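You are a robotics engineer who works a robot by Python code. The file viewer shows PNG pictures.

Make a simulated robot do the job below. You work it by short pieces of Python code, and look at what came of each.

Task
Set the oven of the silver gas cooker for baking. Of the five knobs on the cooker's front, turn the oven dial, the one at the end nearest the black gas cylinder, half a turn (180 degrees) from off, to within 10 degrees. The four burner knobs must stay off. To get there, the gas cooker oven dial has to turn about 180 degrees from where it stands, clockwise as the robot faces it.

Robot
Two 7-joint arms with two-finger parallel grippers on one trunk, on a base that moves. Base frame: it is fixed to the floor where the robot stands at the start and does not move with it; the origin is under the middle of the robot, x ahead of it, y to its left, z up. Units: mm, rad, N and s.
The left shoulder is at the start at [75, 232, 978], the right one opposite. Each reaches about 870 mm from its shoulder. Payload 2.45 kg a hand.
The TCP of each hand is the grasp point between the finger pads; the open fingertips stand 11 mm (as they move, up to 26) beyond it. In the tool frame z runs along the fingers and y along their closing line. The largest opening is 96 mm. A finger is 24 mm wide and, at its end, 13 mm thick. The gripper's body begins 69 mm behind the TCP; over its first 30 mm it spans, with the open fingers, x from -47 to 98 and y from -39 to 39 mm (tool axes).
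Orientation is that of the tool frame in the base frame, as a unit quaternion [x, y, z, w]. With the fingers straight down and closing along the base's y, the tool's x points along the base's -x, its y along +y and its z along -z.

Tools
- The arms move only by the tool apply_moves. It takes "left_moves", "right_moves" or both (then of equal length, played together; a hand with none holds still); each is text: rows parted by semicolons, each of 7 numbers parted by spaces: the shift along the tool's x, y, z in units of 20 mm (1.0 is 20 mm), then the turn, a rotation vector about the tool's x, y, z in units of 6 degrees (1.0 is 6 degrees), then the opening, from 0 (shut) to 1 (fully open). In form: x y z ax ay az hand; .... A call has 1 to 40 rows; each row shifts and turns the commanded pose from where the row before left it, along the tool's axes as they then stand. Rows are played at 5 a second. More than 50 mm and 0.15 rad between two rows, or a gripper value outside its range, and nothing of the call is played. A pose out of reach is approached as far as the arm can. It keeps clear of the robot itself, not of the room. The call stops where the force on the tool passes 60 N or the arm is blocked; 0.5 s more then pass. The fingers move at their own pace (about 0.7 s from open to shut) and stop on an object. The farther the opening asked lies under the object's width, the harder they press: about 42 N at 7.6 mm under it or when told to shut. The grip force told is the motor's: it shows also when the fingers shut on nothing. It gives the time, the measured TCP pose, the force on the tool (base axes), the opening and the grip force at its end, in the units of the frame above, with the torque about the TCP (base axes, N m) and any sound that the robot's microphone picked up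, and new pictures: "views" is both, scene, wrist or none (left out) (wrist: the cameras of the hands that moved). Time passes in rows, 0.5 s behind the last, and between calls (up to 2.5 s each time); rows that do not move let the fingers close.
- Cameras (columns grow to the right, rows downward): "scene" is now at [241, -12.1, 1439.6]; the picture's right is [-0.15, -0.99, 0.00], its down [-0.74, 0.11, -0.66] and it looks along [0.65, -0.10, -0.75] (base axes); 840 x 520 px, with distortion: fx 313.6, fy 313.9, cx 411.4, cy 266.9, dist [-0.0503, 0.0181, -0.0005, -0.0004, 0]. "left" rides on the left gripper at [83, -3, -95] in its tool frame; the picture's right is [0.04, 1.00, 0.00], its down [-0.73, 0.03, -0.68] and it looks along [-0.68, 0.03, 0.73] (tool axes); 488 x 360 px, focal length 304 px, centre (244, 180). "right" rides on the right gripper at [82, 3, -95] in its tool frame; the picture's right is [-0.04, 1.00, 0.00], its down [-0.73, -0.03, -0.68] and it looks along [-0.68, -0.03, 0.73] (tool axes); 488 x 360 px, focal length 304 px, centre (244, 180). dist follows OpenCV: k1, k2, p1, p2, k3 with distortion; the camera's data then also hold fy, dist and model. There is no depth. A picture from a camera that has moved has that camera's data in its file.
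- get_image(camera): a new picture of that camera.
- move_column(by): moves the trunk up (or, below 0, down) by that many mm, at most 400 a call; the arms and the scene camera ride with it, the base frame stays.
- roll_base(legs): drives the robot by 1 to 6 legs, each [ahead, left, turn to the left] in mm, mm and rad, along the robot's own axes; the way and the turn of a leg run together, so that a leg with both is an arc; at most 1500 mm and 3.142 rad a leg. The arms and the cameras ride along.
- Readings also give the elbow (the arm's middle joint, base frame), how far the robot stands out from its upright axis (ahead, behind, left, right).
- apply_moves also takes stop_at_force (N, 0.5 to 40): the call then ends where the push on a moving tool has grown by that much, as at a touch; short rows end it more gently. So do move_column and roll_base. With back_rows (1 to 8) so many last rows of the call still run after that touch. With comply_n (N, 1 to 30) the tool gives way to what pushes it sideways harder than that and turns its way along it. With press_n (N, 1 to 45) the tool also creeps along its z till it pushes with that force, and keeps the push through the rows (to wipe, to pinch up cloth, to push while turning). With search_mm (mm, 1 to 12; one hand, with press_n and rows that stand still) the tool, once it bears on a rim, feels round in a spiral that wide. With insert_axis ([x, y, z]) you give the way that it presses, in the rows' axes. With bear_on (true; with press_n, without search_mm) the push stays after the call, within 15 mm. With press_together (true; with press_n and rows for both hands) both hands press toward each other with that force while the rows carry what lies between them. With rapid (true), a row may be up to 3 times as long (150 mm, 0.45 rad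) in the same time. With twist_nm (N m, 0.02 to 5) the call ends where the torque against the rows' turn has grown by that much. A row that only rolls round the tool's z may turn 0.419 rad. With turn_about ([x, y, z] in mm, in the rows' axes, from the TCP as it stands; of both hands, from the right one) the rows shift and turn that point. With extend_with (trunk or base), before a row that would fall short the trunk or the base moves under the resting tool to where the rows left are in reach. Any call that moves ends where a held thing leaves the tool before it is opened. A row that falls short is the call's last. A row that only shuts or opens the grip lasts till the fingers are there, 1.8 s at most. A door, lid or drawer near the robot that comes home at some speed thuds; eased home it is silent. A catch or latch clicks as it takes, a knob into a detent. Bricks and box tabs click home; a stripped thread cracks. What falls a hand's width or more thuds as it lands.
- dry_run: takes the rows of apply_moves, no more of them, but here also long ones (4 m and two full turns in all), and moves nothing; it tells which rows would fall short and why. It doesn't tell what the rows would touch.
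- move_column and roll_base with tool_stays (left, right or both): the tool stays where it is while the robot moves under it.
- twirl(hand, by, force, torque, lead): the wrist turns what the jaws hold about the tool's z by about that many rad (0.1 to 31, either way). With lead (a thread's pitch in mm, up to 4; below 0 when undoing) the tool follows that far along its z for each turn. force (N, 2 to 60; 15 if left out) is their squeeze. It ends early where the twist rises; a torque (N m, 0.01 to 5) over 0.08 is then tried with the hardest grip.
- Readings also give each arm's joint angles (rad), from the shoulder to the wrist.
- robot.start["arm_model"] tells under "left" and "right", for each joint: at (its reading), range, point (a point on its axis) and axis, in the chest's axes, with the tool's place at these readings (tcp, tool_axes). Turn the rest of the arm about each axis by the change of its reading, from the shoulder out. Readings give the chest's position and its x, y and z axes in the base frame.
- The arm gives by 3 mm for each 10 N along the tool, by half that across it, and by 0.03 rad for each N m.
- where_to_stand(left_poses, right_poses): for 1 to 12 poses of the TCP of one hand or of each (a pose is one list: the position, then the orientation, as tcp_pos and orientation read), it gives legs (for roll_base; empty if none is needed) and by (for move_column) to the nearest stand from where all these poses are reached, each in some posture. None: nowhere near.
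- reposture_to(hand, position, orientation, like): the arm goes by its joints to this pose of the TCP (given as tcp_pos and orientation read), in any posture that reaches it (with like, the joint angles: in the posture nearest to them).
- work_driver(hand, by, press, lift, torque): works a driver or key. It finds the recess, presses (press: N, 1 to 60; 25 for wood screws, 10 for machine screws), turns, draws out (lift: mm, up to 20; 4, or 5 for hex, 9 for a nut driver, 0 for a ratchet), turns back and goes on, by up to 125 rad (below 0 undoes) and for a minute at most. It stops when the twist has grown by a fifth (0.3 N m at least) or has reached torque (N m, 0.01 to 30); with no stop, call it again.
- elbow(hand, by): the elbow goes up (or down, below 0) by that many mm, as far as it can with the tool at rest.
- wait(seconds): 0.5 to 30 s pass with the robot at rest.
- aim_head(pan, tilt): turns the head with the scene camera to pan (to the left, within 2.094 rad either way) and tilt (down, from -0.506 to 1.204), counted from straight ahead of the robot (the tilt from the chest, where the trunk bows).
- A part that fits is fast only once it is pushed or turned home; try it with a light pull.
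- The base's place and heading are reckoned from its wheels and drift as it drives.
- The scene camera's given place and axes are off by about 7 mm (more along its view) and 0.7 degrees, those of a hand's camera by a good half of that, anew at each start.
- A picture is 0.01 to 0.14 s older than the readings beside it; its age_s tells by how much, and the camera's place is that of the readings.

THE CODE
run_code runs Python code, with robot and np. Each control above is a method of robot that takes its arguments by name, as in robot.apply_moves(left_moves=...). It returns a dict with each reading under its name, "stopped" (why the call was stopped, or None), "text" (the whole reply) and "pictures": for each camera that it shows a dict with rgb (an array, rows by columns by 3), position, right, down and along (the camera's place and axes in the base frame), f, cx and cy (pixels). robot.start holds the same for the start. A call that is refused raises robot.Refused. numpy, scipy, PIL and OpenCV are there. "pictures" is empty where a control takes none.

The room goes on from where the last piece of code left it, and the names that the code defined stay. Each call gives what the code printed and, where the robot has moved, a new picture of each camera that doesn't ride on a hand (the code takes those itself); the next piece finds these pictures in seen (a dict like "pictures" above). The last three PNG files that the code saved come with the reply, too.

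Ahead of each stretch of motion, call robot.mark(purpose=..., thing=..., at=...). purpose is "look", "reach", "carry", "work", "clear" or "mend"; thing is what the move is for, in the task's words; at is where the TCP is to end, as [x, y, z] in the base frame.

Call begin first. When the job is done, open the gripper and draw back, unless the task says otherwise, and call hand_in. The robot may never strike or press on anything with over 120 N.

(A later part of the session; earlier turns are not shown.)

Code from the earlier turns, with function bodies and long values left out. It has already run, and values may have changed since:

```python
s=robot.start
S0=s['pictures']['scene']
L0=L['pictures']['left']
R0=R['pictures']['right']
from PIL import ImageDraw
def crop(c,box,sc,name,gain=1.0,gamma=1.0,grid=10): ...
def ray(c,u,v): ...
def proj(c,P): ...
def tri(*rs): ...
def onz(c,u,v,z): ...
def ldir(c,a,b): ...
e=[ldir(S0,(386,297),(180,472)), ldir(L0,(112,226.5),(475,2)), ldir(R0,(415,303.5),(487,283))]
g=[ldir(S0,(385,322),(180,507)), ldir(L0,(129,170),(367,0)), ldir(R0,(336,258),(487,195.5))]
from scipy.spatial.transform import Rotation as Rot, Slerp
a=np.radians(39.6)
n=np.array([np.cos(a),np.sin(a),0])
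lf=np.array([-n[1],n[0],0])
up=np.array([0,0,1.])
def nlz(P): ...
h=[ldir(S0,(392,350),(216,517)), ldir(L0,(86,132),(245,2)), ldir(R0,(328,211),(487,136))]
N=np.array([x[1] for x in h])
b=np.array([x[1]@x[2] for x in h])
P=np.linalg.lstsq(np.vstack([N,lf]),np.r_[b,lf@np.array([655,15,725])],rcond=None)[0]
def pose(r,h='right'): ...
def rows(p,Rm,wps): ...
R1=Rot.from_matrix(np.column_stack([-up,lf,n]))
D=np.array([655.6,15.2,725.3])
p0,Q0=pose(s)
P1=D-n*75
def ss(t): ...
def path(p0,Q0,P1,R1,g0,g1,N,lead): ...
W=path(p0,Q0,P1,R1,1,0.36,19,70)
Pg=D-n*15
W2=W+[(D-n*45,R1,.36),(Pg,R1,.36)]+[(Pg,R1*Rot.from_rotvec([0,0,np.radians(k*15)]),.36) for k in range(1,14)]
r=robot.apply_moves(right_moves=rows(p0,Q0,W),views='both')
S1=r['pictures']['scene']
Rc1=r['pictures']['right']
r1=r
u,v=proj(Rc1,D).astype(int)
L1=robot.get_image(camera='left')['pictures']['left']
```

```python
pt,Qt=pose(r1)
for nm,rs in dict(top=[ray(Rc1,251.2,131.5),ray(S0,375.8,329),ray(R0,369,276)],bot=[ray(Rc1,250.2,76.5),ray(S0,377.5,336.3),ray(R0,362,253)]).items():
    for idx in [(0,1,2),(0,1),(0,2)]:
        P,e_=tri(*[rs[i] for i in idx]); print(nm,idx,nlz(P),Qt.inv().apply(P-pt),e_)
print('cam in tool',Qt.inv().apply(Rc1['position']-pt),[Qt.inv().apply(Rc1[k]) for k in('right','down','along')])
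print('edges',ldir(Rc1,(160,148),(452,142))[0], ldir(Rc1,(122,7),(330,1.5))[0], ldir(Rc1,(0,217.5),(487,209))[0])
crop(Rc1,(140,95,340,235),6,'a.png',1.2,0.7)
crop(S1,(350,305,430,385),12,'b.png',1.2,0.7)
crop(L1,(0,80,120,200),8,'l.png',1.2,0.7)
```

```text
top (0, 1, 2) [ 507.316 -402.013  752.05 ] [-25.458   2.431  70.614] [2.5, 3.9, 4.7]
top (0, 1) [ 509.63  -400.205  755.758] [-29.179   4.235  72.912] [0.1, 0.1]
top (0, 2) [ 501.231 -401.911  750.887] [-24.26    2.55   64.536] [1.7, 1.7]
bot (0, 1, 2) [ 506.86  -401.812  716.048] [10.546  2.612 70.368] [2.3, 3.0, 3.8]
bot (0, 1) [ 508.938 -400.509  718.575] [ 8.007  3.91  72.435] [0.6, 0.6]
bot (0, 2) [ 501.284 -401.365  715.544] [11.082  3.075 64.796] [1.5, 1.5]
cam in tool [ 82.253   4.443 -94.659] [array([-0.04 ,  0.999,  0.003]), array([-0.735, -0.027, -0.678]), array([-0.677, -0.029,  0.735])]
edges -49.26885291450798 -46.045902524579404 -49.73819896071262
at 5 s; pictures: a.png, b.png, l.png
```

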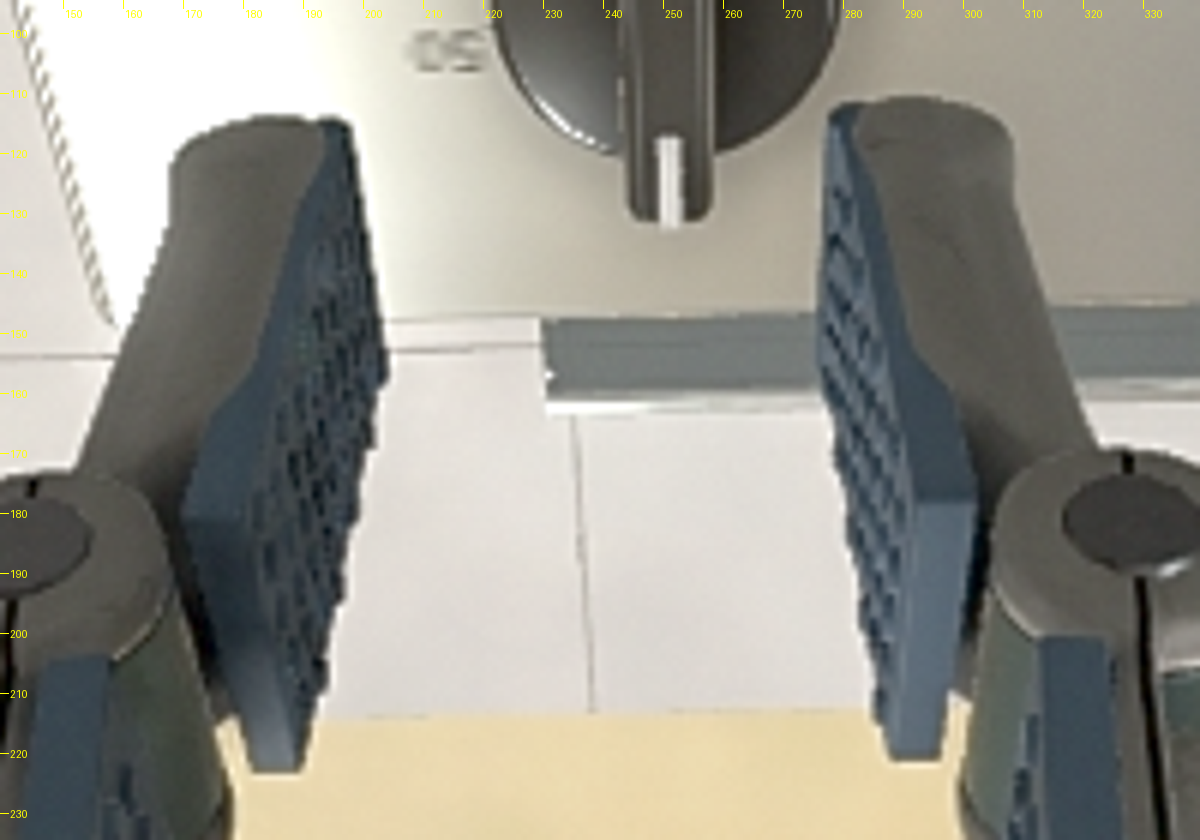

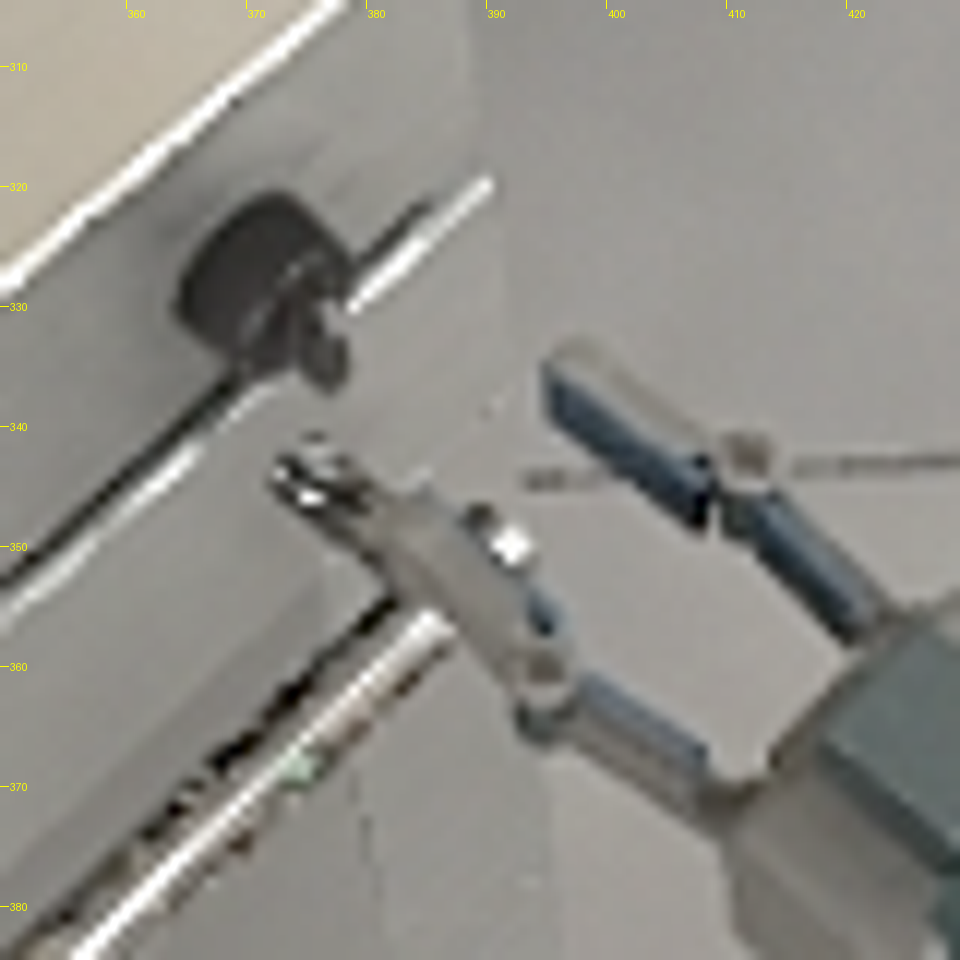

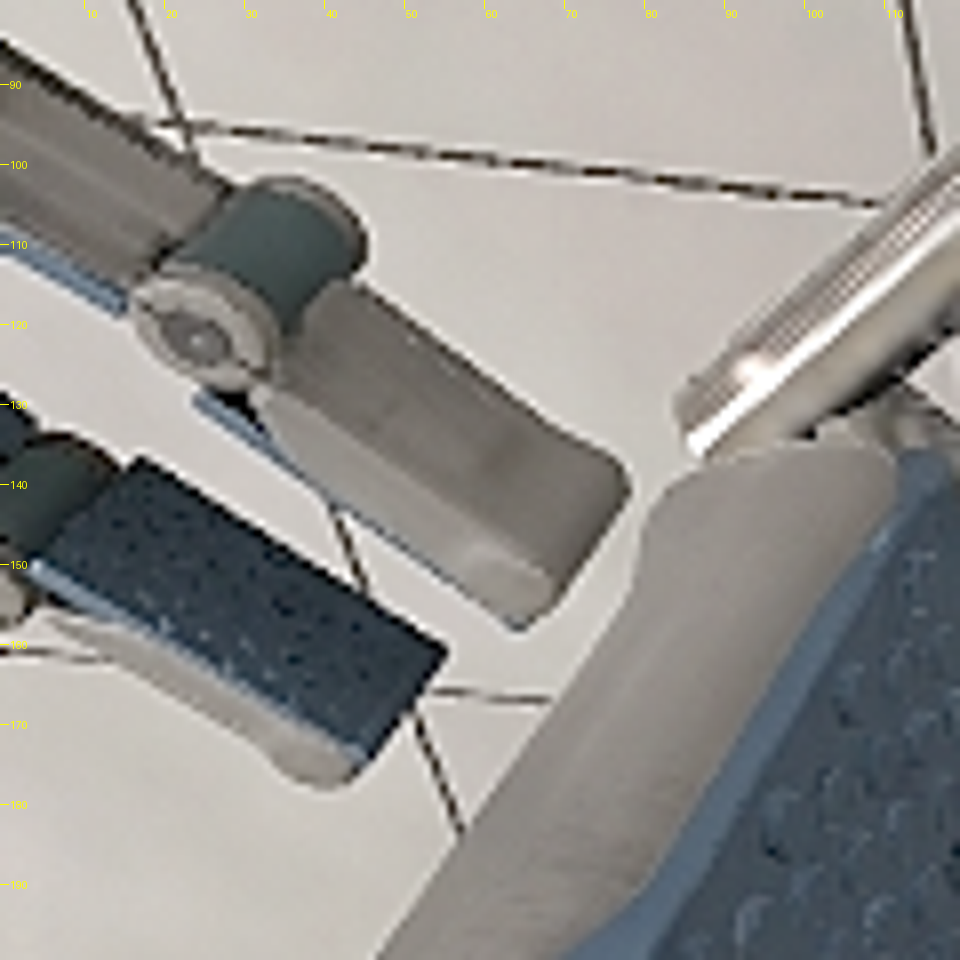

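```python
from scipy.optimize import least_squares
def adj(c,x):
    M=np.column_stack([c['right'],c['down'],c['along']]); U,_,Vt=np.linalg.svd(M); M=U@Vt
    M2=M@Rot.from_rotvec(x[3:]).as_matrix(); d=dict(c); d['position']=c['position']+M@x[:3]
    d['right'],d['down'],d['along']=M2.T; return d
cams=dict(S0=(S0,0),S1=(S1,0),L0=(L0,1),L1=(L1,1),R0=(R0,2),R1=(Rc1,2))
pads=[('R1',1,-1,0,198,115.3),('R1',-1,-1,0,204,156.5),('R1',1,1,0,277.3,113),('R1',-1,1,0,275.2,154.5),
('R1',1,-1,1,179.3,181),('R1',-1,-1,1,189.3,223.3),('R1',1,1,1,292.5,178),('R1',-1,1,1,287.5,221),
('L1',-1,-1,1,3,150),('L1',1,-1,1,16.5,136.5),('L1',1,-1,0,55.5,161),('L1',-1,-1,0,45.5,174.5),('L1',-1,1,1,23.5,129.7),('L1',-1,1,0,64,158.5),
('S1',-1,-1,0,394.7,334.7),('S1',1,-1,0,395.2,338.8),('S1',1,-1,1,408,349)]
pts=dict(top=[('R1',251.2,131.3),('S0',375.9,331.5),('R0',369,275.5)],bot=[('R1',250.2,76.5),('S0',377.3,336.3),('R0',362,253)],
 k2t=[('S0',331.5,373),('L0',180.5,121.5)],k2b=[('S0',333.3,376.8),('L0',187,102),('R0',477,206.5)],
 he=[('S0',392.5,349),('R0',328.5,211.5),('L0',87,132)],dc=[('S0',390,319.5),('R0',323.5,259.5)],tc=[('S0',387,297),('R1',159,149)])
P0=np.array([tri(*[ray(cams[c][0],u,v) for c,u,v in o])[0] for o in pts.values()])
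edge=[('S0',386,297),('S0',317,355.5),('S0',190,463.5),('L0',112,226.5),('L0',249,143.5),('L0',475,2),('R0',415,303.5),('R0',487,283),('R1',204,147.5),('R1',339,144.3),('R1',452,142)]
def res(x):
    C={k:adj(c,x[6*i:6*i+6]) for k,(c,i) in cams.items()}; o=[]
    for i,(a_,b_) in enumerate([(5,.008),(2.5,.005),(2.5,.005)]): o+=list(x[6*i:6*i+3]/a_)+list(x[6*i+3:6*i+6]/b_)
    w,g_,zt,zb,th,en,ez=x[18:25]; o+=[(w-11)/1.5,(g_-17.5)/.4,(zt-24)/2]
    for c,sx,sy,bz,u,v in pads: o+=list((proj(C[c],pt+Qt.apply([sx*w,sy*g_,zb if bz else zt]))-[u,v])/.8)
    for P,ob in zip(x[25:].reshape(-1,3),pts.values()):
        for c,u,v in ob:o+=list((proj(C[c],P)-[u,v])/1.)
    nn=np.array([np.cos(th),np.sin(th),0]); ll=np.array([-nn[1],nn[0],0]); E=nn*en+up*ez
    for c,u,v in edge:
        oo,d=ray(C[c],u,v); m=np.cross(E-oo,ll); m/=np.linalg.norm(m); o.append(m@d*305/.7)
    return np.array(o)
x0=np.r_[np.zeros(18),11,17.5,24,-15,a,540,785,P0.ravel()]
f=least_squares(res,x0,loss='soft_l1',x_scale='jac'); x=f.x
cov=np.linalg.inv(f.jac.T@f.jac); sd=np.sqrt(np.diag(cov))
print(x[:18].reshape(3,6)); print(x[18:25],np.degrees(x[22]),sd[18:31]); print(np.round(f.fun,1))
for k,P in zip(pts,x[25:].reshape(-1,3)): print(k,nlz(P),Qt.inv().apply(P-pt))
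print(nlz(pt))
```

```text
[[ 1.397  1.497 -2.458 -0.007  0.003 -0.   ]
 [ 0.298 -2.364  2.105  0.003  0.003  0.002]
 [ 1.283  0.409  0.776  0.003  0.003 -0.008]]
[ 11.508  18.829  25.522 -17.631   0.689 535.626 786.008] 39.497742331706306 [0.241 0.384 1.347 1.25  0.005 1.975 0.811 1.44  1.391 1.149 1.519 1.466
 0.91 ]
[ 0.3  0.3 -0.5 -0.9  0.4 -0.   0.1 -0.9  0.8  0.5  0.6  0.5  0.5  0.2
  0.3  0.6  0.6 -1.6  0.3  3.3  0.8 -2.6 -0.1 -2.1 -0.8  3.8  0.2  3.6
 -0.3  1.4 -0.7  1.5  0.2 -2.3  0.4 -1.4  1.2  1.7 -0.7  0.2 -0.1 -0.9
  0.3 -0.2  0.1 -0.8  0.7  0.6 -0.6  0.2 -0.1  0.1  0.3 -0.3  0.5  0.
  0.   0.8 -1.6  0.4 -0.4 -0.1 -0.   0.3  0.1  0.3  0.  -0.5 -1.4 -0.1
 -0.4 -0.4  0.9 -0.2  0.6 -0.  -0.3  0.1  0.7 -0.3  0.9  0.3 -0.3  0.2
 -0.1  0.1 -0.1 -0.1  0.  -0.   0.  -0.4  0.   0.2 -0.8  1.3 -0.5 -0.4
  0.7 -0.4 -0.1  0.5]
top [ 500.29  -398.675  749.468] [-22.834   5.788  63.613]
bot [ 501.029 -398.692  715.051] [11.578  5.748 64.552]
k2t [ 500.818 -253.822  747.401] [-20.686 150.637  64.572]
k2b [ 500.77  -251.613  715.419] [ 11.297 152.827  64.716]
he [ 472.391 -420.37   645.914] [ 80.868 -15.888  36.253]
dc [ 528.165 -470.567  681.685] [ 44.744 -66.224  91.673]
tc [ 532.822 -470.414  784.709] [-58.304 -66.024  95.733]
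[ 436.562 -404.633  727.   ]
at 5 s; pictures: none, as the robot has not moved
```

```python
def res2(x):
    C={k:adj(c,x[6*i:6*i+6]) for k,(c,i) in cams.items()}; o=[]
    for i,(a_,b_) in enumerate([(5,.008),(2.5,.005),(2.5,.005)]): o+=list(x[6*i:6*i+3]/a_)+list(x[6*i+3:6*i+6]/b_)
    w,g_,zt,zb,th,en,ez=x[18:25]; gb,wb=x[-2:]; o+=[(w-11)/1.5,(g_-17.5)/.6,(zt-25)/1.5,(gb-17.5)/2,(wb-11)/1.5]
    for c,sx,sy,bz,u,v in pads: o+=list((proj(C[c],pt+Qt.apply([sx*wb,sy*gb,zb] if bz else [sx*w,sy*g_,zt]))-[u,v])/.8)
    for P,ob in zip(x[25:-2].reshape(-1,3),pts.values()):
        for c,u,v in ob:o+=list((proj(C[c],P)-[u,v])/1.)
    nn=np.array([np.cos(th),np.sin(th),0]); ll=np.array([-nn[1],nn[0],0]); E=nn*en+up*ez
    for c,u,v in edge:
        oo,d=ray(C[c],u,v); m=np.cross(E-oo,ll); m/=np.linalg.norm(m); o.append(m@d*305/.7)
    return np.array(o)
f=least_squares(res2,np.r_[x,18,11],loss='soft_l1',x_scale='jac'); x2=f.x
print(x2[:18].reshape(3,6)); print(x2[18:25],np.degrees(x2[22]),x2[-2:]); print(np.round(f.fun,1))
PP=dict(zip(pts,x2[25:-2].reshape(-1,3)))
for k,P in PP.items(): print(k,nlz(P),Qt.inv().apply(P-pt))
Ra=adj(Rc1,x2[12:18]); La=adj(L0,x2[6:12])
D=(PP['top']+PP['bot'])/2
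print('rib foot',nlz(onz(Ra,250,69.4,PP['bot'][2]-0.7)),'k2 rib foot',nlz(onz(La,190,128,PP['k2t'][2]+.7)))
def overlay(c,D,box,sc,name,circs):
    im=crop(c,box,sc,name,1.2,0.7); d=ImageDraw.Draw(im)
    for dn,rr,col in circs:
        for t in np.linspace(0,2*np.pi,48,endpoint=False):
            u,v=proj(c,D+n*dn+rr*(np.cos(t)*lf+np.sin(t)*up)); X,Y=(u-box[0]+.5)*sc,(v-box[1]+.5)*sc
            d.ellipse([X-1.5,Y-1.5,X+1.5,Y+1.5],fill=col)
    im.save(name)
cs=[(0,17.2,'red'),(11.5,17.5,'lime'),(32,19,'cyan')]
overlay(Ra,D,(200,40,300,140),9,'a.png',cs)
overlay(La,(PP['k2t']+PP['k2b'])/2,(165,90,235,160),12,'l.png',cs)
```

```text
[[ 1.101  1.38  -2.835 -0.006  0.002 -0.001]
 [ 0.65  -1.807  2.09   0.003  0.004  0.002]
 [ 1.099 -0.373  0.295  0.002  0.005 -0.006]]
[ 11.712  17.834  26.447 -16.731   0.691 536.04  786.306] 39.59073643463637 [19.522 11.493]
[ 0.2  0.3 -0.6 -0.8  0.3 -0.1  0.3 -0.7  0.8  0.6  0.8  0.4  0.4 -0.1
  0.1  0.3  1.  -1.3  0.5  0.6  1.   1.   0.3  0.1 -0.1  0.4 -0.3  0.2
  0.2  0.3  0.1 -0.3 -0.5 -0.1 -0.3 -0.6  0.4  0.2  0.5  1.3 -0.3 -0.2
  0.3 -0.2 -0.4  0.2 -0.3 -0.3  0.2 -0.2  0.1  0.   0.1 -0.1  0.6  0.1
  0.2  0.   0.   0.8 -1.7  0.4 -0.5 -0.1 -0.   0.3  0.1  0.2 -0.  -0.5
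 -1.4 -0.1 -0.4 -0.4  1.  -0.2  0.5 -0.  -0.2  0.1  0.7 -0.3  1.   0.3
 -0.3  0.2 -0.2  0.1 -0.1  0.  -0.   0.  -0.  -0.5 -0.   0.2 -1.   1.2
 -0.4 -0.3  1.  -0.5 -0.1  0.6]
top [ 501.45  -398.384  749.591] [-22.964   6.075  64.773]
bot [ 502.344 -398.398  714.965] [11.656  6.038 65.868]
k2t [ 501.351 -253.24   748.177] [-21.465 151.218  65.102]
k2b [ 501.251 -250.939  716.193] [ 10.52  153.501  65.195]
he [ 473.29  -419.916  646.171] [ 80.606 -15.436  37.152]
dc [ 529.209 -470.223  681.886] [ 44.538 -65.884  92.717]
tc [ 533.832 -470.343  784.755] [-58.357 -65.956  96.742]
rib foot [ 510.198 -398.361  714.265] k2 rib foot [ 511.673 -251.026  748.877]
at 5 s; pictures: a.png, l.png
```

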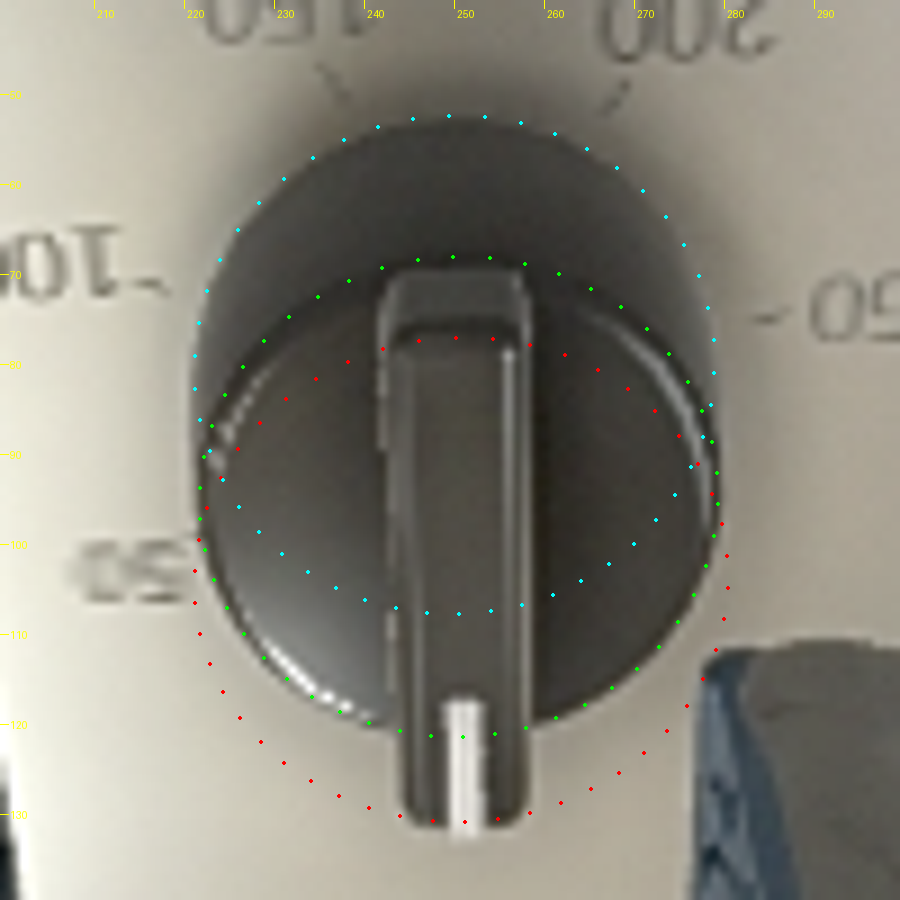

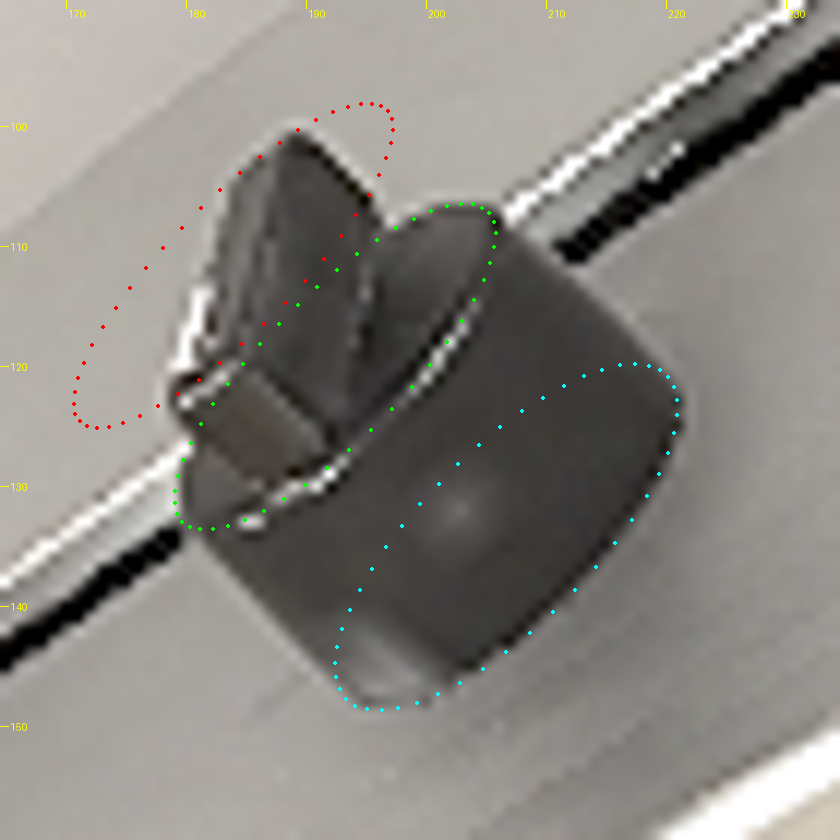

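```python
Pg=D-n*17.5
print(Pg,nlz(Pg))
Wn=[]
dl=Pg-P1; dn_=n*(dl@n); dt_=dl-dn_
for fn,ft in [(.2,.45),(.45,.85),(.7,1),(.9,1),(1,1)]:
    Wn.append((P1+dn_*fn+dt_*ft,R1,0.27))
r=robot.apply_moves(right_moves=rows(P1,R1,Wn),views='both',stop_at_force=6); print(r['text'])
r2=r; Rc2=r['pictures']['right']; print(nlz(pose(r)[0]),np.degrees((R1.inv()*pose(r)[1]).as_rotvec()))
overlay(adj(Rc2,x2[12:18]),D,(170,60,310,200),7,'a.png',cs)
crop(r['pictures']['scene'],(350,305,430,385),12,'b.png',1.2,0.7)
```

```text
[627.178   1.8   732.278] [ 484.397 -398.391  732.278]
clock: 7.4
left_tcp_pos: [481.3, 178.9, 895.0]
left_orientation: [-0.001, 1.0, 0.0, -0.001]
left_wrist_force: [1.1, -0.1, 0.0]
left_ft_torque: [0.0, 0.0, 0.0]
left_finger_gap: 96.0
left_grip_force: 0.0
left_joint angles: [1.751, 0.712, -1.063, 1.941, 1.669, -2.012, 1.234]
left_elbow: [356.7, 435.5, 966.6]
right_tcp_pos: [623.3, 0.4, 734.3]
right_orientation: [-0.242, 0.665, 0.239, 0.665]
right_wrist_force: [0.0, 0.2, -0.1]
right_ft_torque: [-0.03, -0.02, 0.02]
right_finger_gap: 25.9
right_grip_force: 0.0
right_joint angles: [0.668, 0.361, -0.712, 1.766, -2.878, 0.253, -2.88]
right_elbow: [222.9, -335.0, 685.4]
right joints allow a turn about the tool's z of: [2.967, 0.0]
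trunk travel left (down, up): [-150.0, 416.0]
robot x, y, heading: [-1.3, 0.2, -0.0]
stands out: [661.0, 294.0, 513.0, 411.0]
chest position: [61.6, -0.3, 981.3]
chest axes: [[0.9622, -0.0002, -0.2722], [0.0, 1.0, -0.0007], [0.2722, 0.0006, 0.9622]]
head pan, tilt: [-0.147, 0.843]
[ 480.516 -396.998  734.3  ] [-0.165  0.082 -0.229]
at 7 s; pictures: scene, a.png, b.png
```

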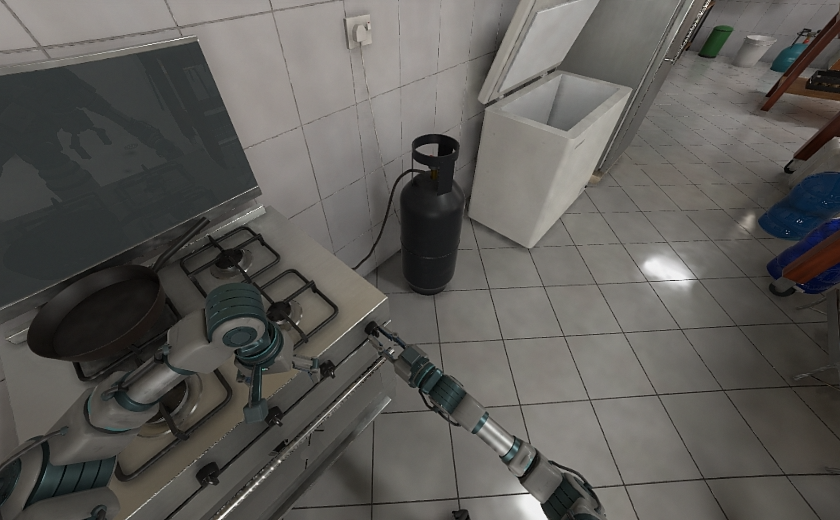

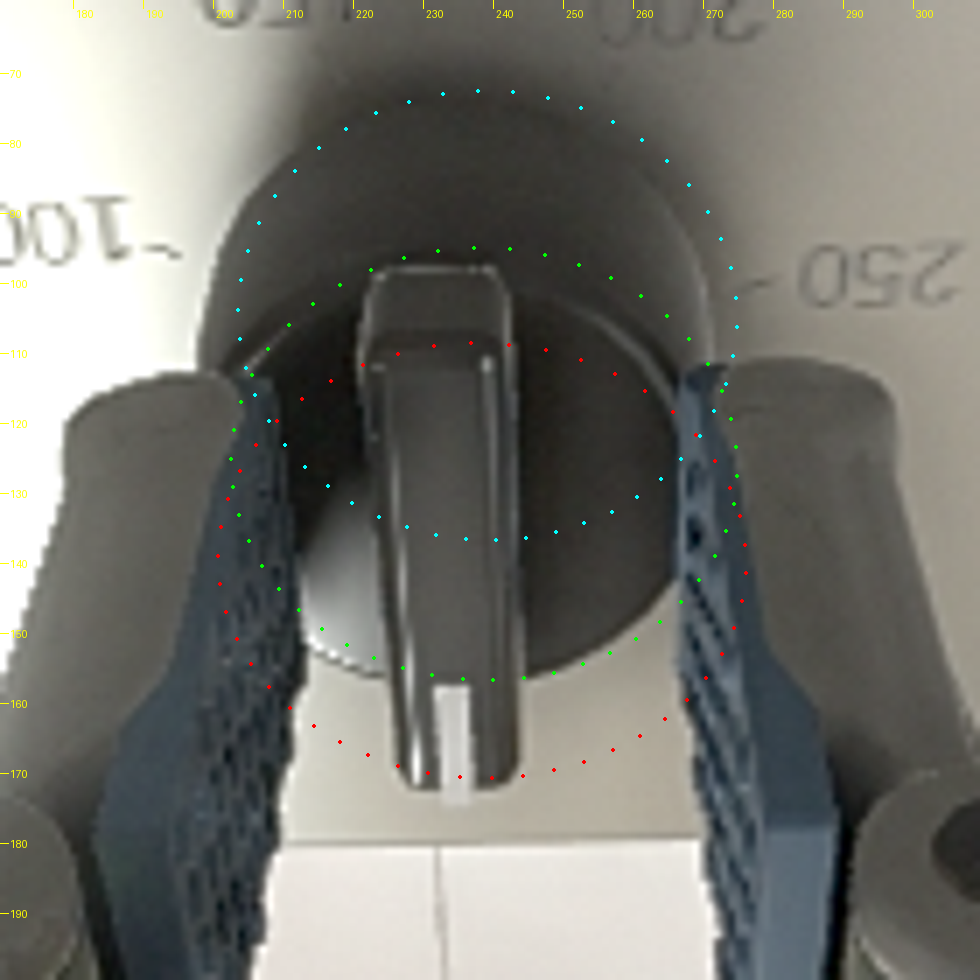

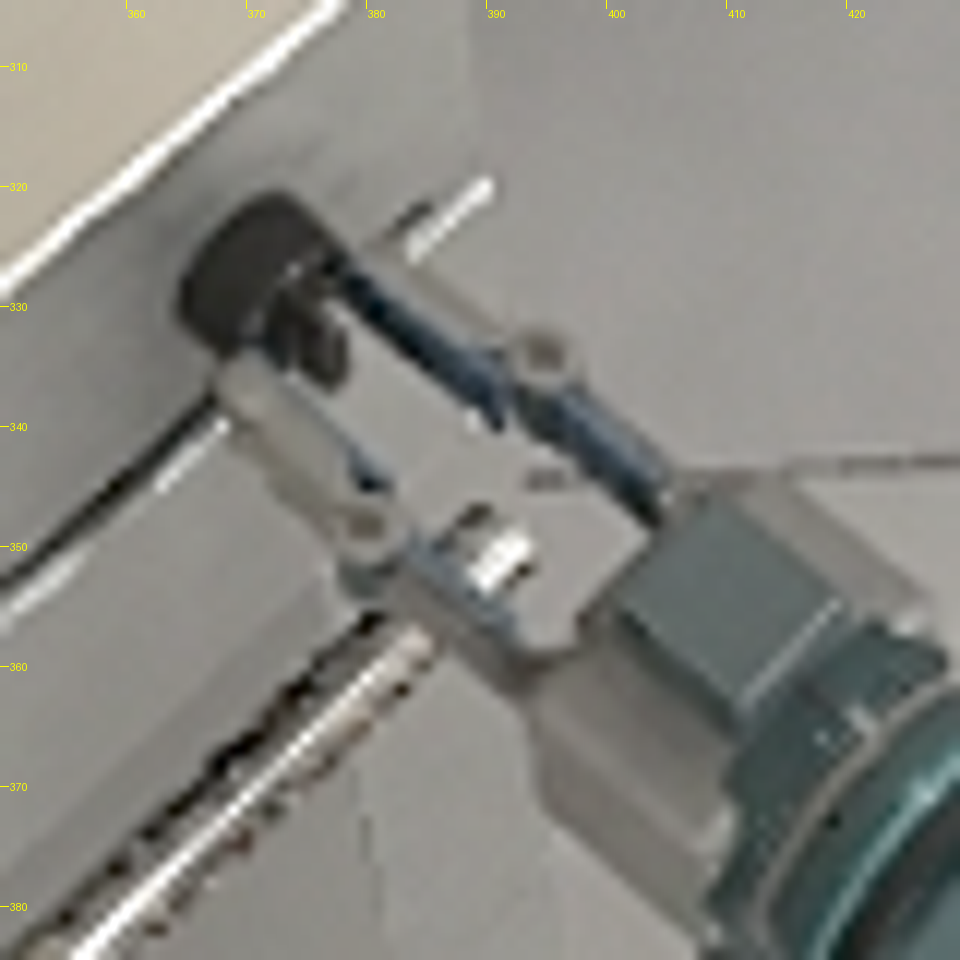

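```python
p2,Q2=pose(r2)
def intool(c,p,Q):
    d=dict(c); d['position']=Q.inv().apply(c['position']-p)
    for k in('right','down','along'): d[k]=Q.inv().apply(c[k])
    return d
for c,(p,Q) in[(R0,pose(s)),(Rc1,pose(r1)),(Rc2,pose(r2))]:
    t=intool(c,p,Q); print(t['position'],t['right'],t['along'])
CT=intool(Ra,pt,Qt)
def onzt(u,v,z): return onz(CT,u,v,z)
for z in (19,20,21,22,23):
    b_=onzt(231.8,109.2,z+.3); t_=onzt(234.5,172.2,z-.3); print(z,(b_+t_)/2,b_-t_)
print(Q2.inv().apply(D-p2))
for tot in (180,186):
    N=12
    txt='0.06 -0.11 0.15 0 0 0 0.27; '+'; '.join(['0 0 0 0 0 %.4f 0'%(tot/6/N)]*N)
    print(robot.dry_run(right_moves=txt)['text'])
crop(Rc2,(0,0,488,360),2,'r.png',1.1,0.8,50)
```

```text
[ 85.3   4.  -95.7] [-0.042  0.999  0.   ] [-0.678 -0.028  0.734]
[ 82.253   4.443 -94.659] [-0.04   0.999  0.003] [-0.677 -0.029  0.735]
[ 83.624   2.726 -93.118] [-0.038  0.999  0.002] [-0.679 -0.027  0.734]
19 [ 1.141 -2.343 19.   ] [34.346  0.666  0.6  ]
20 [ 0.423 -2.413 20.   ] [34.653  0.672  0.6  ]
21 [-0.294 -2.482 21.   ] [34.96   0.678  0.6  ]
22 [-1.011 -2.552 22.   ] [35.268  0.685  0.6  ]
23 [-1.729 -2.622 23.   ] [35.575  0.691  0.6  ]
[ 1.997 -1.447 21.38 ]
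every row is in reach
every row is in reach
at 7 s; pictures: scene, r.png
```

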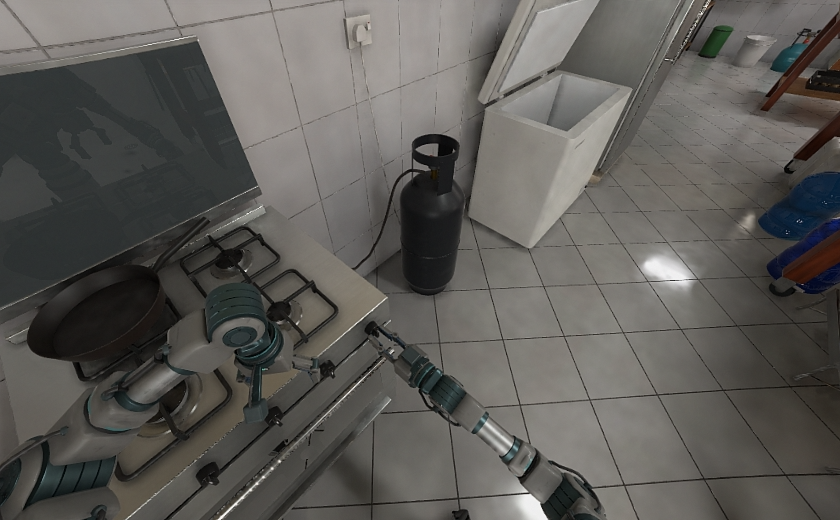

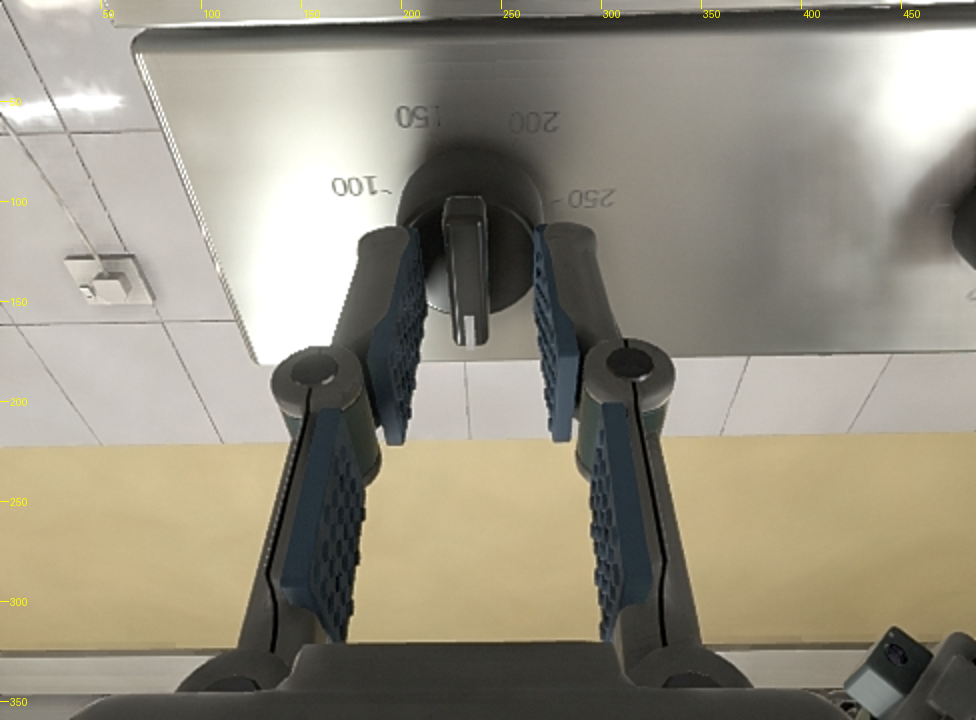

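```python
r=robot.apply_moves(right_moves='0.035 -0.115 0.125 0 0 0.12 0.2; 0 0 0 0 0 0 0',views='wrist'); print(r['text'])
r3=r; Rc3=r['pictures']['right']; print(nlz(pose(r)[0]),np.degrees((R1.inv()*pose(r)[1]).as_rotvec()))
crop(Rc3,(160,50,320,210),6,'a.png',1.2,0.7)
crop(robot.get_image(camera='scene')['pictures']['scene'],(350,305,430,385),12,'b.png',1.2,0.7)
```

```text
clock: 8.1
left_tcp_pos: [481.0, 178.6, 895.2]
left_orientation: [-0.001, 1.0, 0.0, -0.001]
left_wrist_force: [-0.3, 0.5, 1.0]
left_ft_torque: [0.01, 0.0, -0.04]
left_finger_gap: 96.0
left_grip_force: 0.0
left_joint angles: [1.751, 0.712, -1.063, 1.941, 1.669, -2.012, 1.234]
left_elbow: [356.7, 435.5, 966.6]
right_tcp_pos: [627.2, 1.4, 733.6]
right_orientation: [-0.237, 0.667, 0.242, 0.664]
right_wrist_force: [-3.3, -2.1, -0.7]
right_ft_torque: [0.03, -0.03, 0.06]
right_finger_gap: 8.8
right_grip_force: 41.6
right_joint angles: [0.677, 0.363, -0.716, 1.754, -2.866, 0.246, -2.875]
right_elbow: [226.2, -335.7, 684.0]
right joints allow a turn about the tool's z of: [2.967, 0.0]
trunk travel left (down, up): [-150.0, 416.0]
robot x, y, heading: [-1.3, 0.2, -0.0]
stands out: [658.0, 294.0, 513.0, 412.0]
chest position: [61.3, -0.6, 981.3]
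chest axes: [[0.9623, -0.0002, -0.2719], [0.0001, 1.0, -0.0004], [0.2719, 0.0004, 0.9623]]
head pan, tilt: [-0.147, 0.843]
[ 484.158 -398.714  733.6  ] [0.014 0.091 0.463]
at 8 s; pictures: scene, a.png, b.png
```

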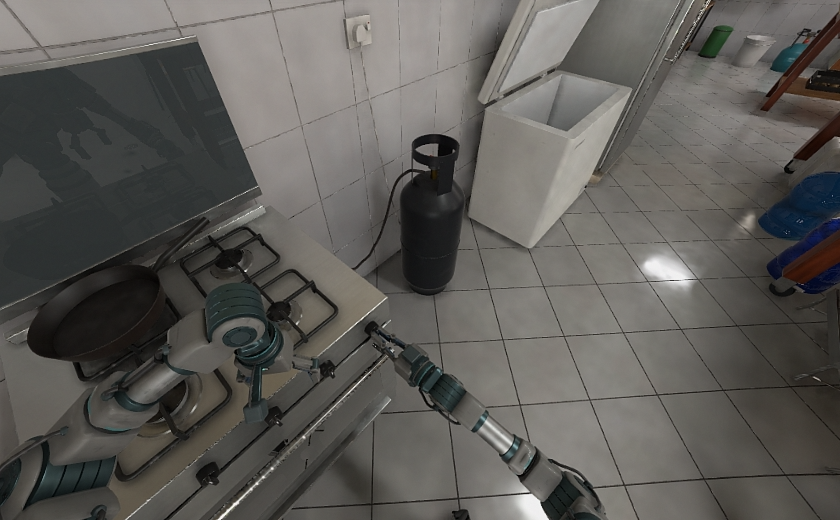

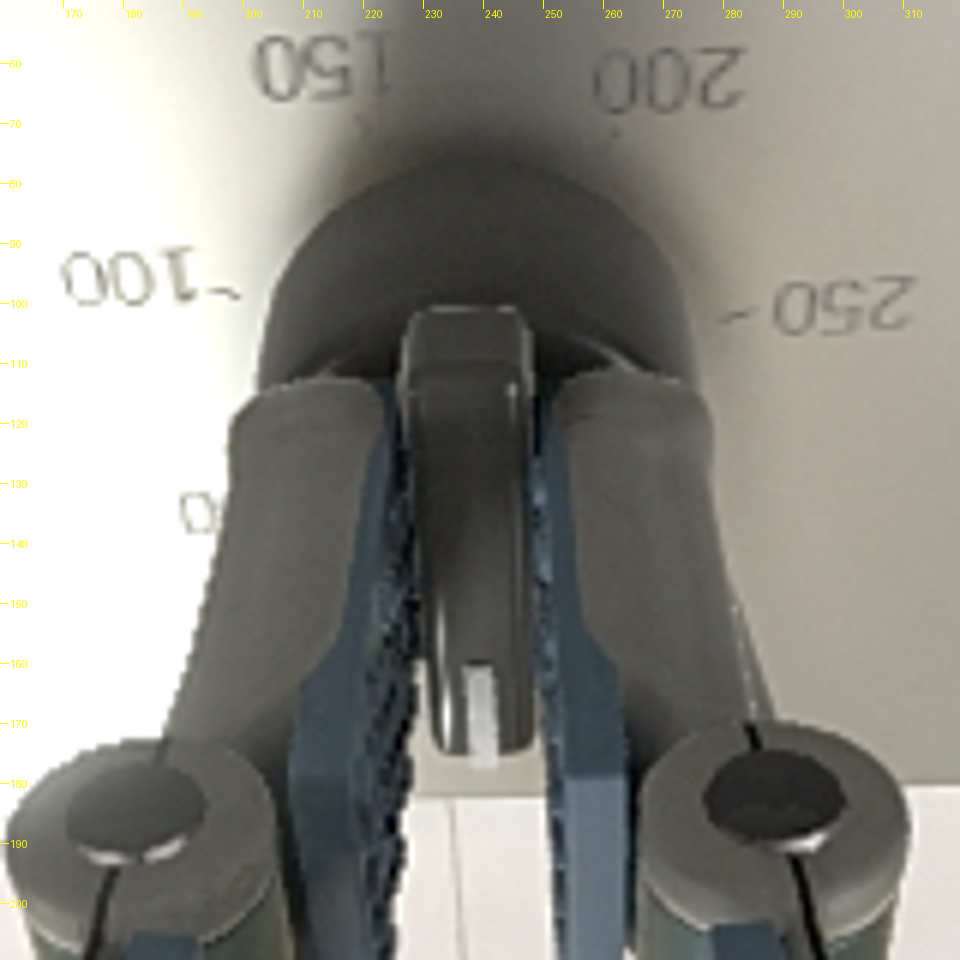

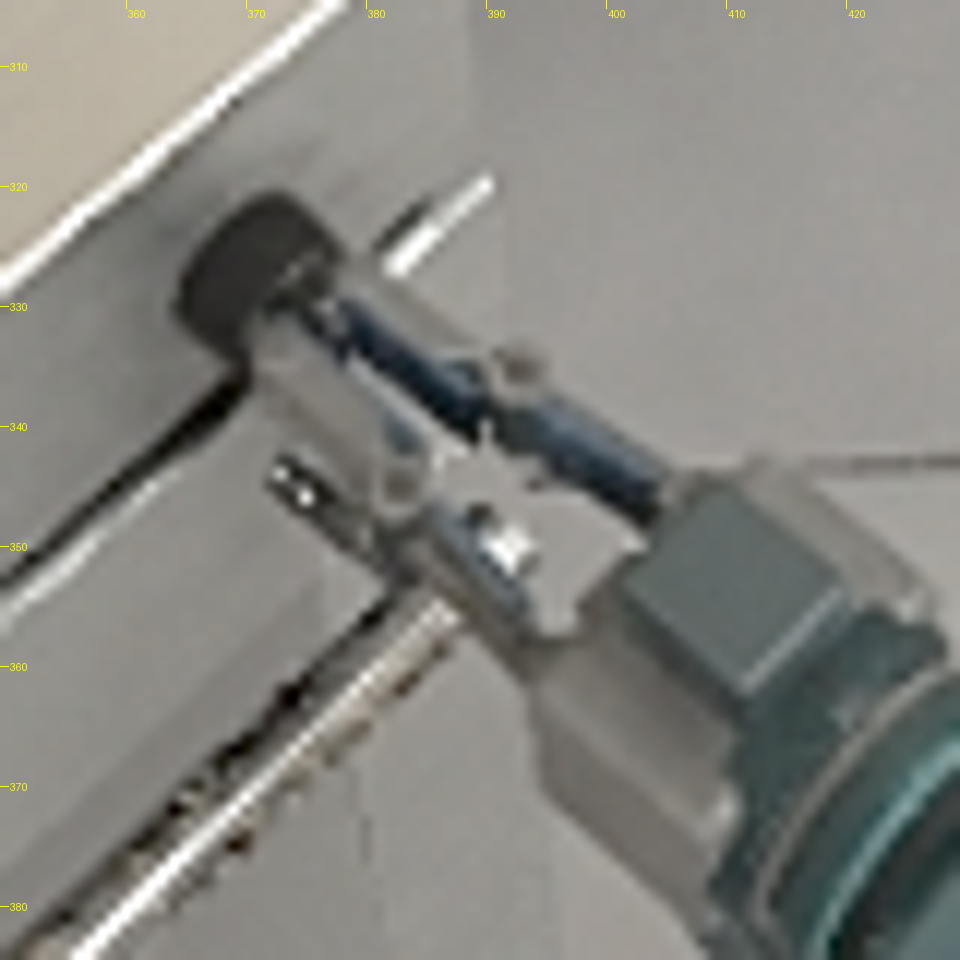

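```python
robot.mark(purpose='work',thing='oven dial',at=[float(v) for v in pose(r3)[0]])
st=[2,3,4,5,7,9]+[11]*12+[9,6,3]; print(sum(st))
r=robot.apply_moves(right_moves='; '.join('0 0 0 0 0 %.4f 0'%(d/6) for d in st),twist_nm=0.5,views='both'); print(r['stopped']); print(r['text'])
r4=r; Rc4=r['pictures']['right']; print(nlz(pose(r)[0]),np.degrees((R1.inv()*pose(r)[1]).as_rotvec()))
crop(Rc4,(0,0,488,360),2,'r.png',1.1,0.8,50)
crop(Rc4,(160,50,320,210),6,'a.png',1.2,0.7)
crop(r['pictures']['scene'],(350,305,430,385),12,'b.png',1.2,0.7)
```

```text
180
None
clock: 12.7
left_tcp_pos: [480.5, 178.1, 896.3]
left_orientation: [-0.001, 1.0, 0.0, -0.001]
left_wrist_force: [-0.2, 1.3, 0.0]
left_ft_torque: [-0.04, -0.02, 0.0]
left_finger_gap: 96.0
left_grip_force: 0.0
left_joint angles: [1.749, 0.71, -1.063, 1.939, 1.669, -2.012, 1.232]
left_elbow: [356.7, 435.5, 966.6]
right_tcp_pos: [627.1, 1.4, 733.8]
right_orientation: [0.665, 0.236, 0.665, -0.243]
right_wrist_force: [-3.3, -1.9, 1.1]
right_ft_torque: [0.34, -0.45, 0.01]
right_finger_gap: 8.8
right_grip_force: 42.1
right_joint angles: [0.436, -0.162, -0.147, 1.752, -2.215, 0.663, -0.951]
right_elbow: [160.6, -172.8, 649.4]
right joints allow a turn about the tool's z of: [0.524, -3.142]
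trunk travel left (down, up): [-150.0, 416.0]
robot x, y, heading: [-1.3, 0.2, -0.0]
stands out: [658.0, 294.0, 514.0, 295.0]
chest position: [61.0, 1.3, 982.2]
chest axes: [[0.9624, -0.0003, -0.2715], [0.0, 1.0, -0.001], [0.2715, 0.0009, 0.9624]]
head pan, tilt: [-0.147, 0.843]
[ 484.081 -398.65   733.8  ] [   0.301   -0.02  -179.466]
at 13 s; pictures: scene, r.png, a.png, b.png
```

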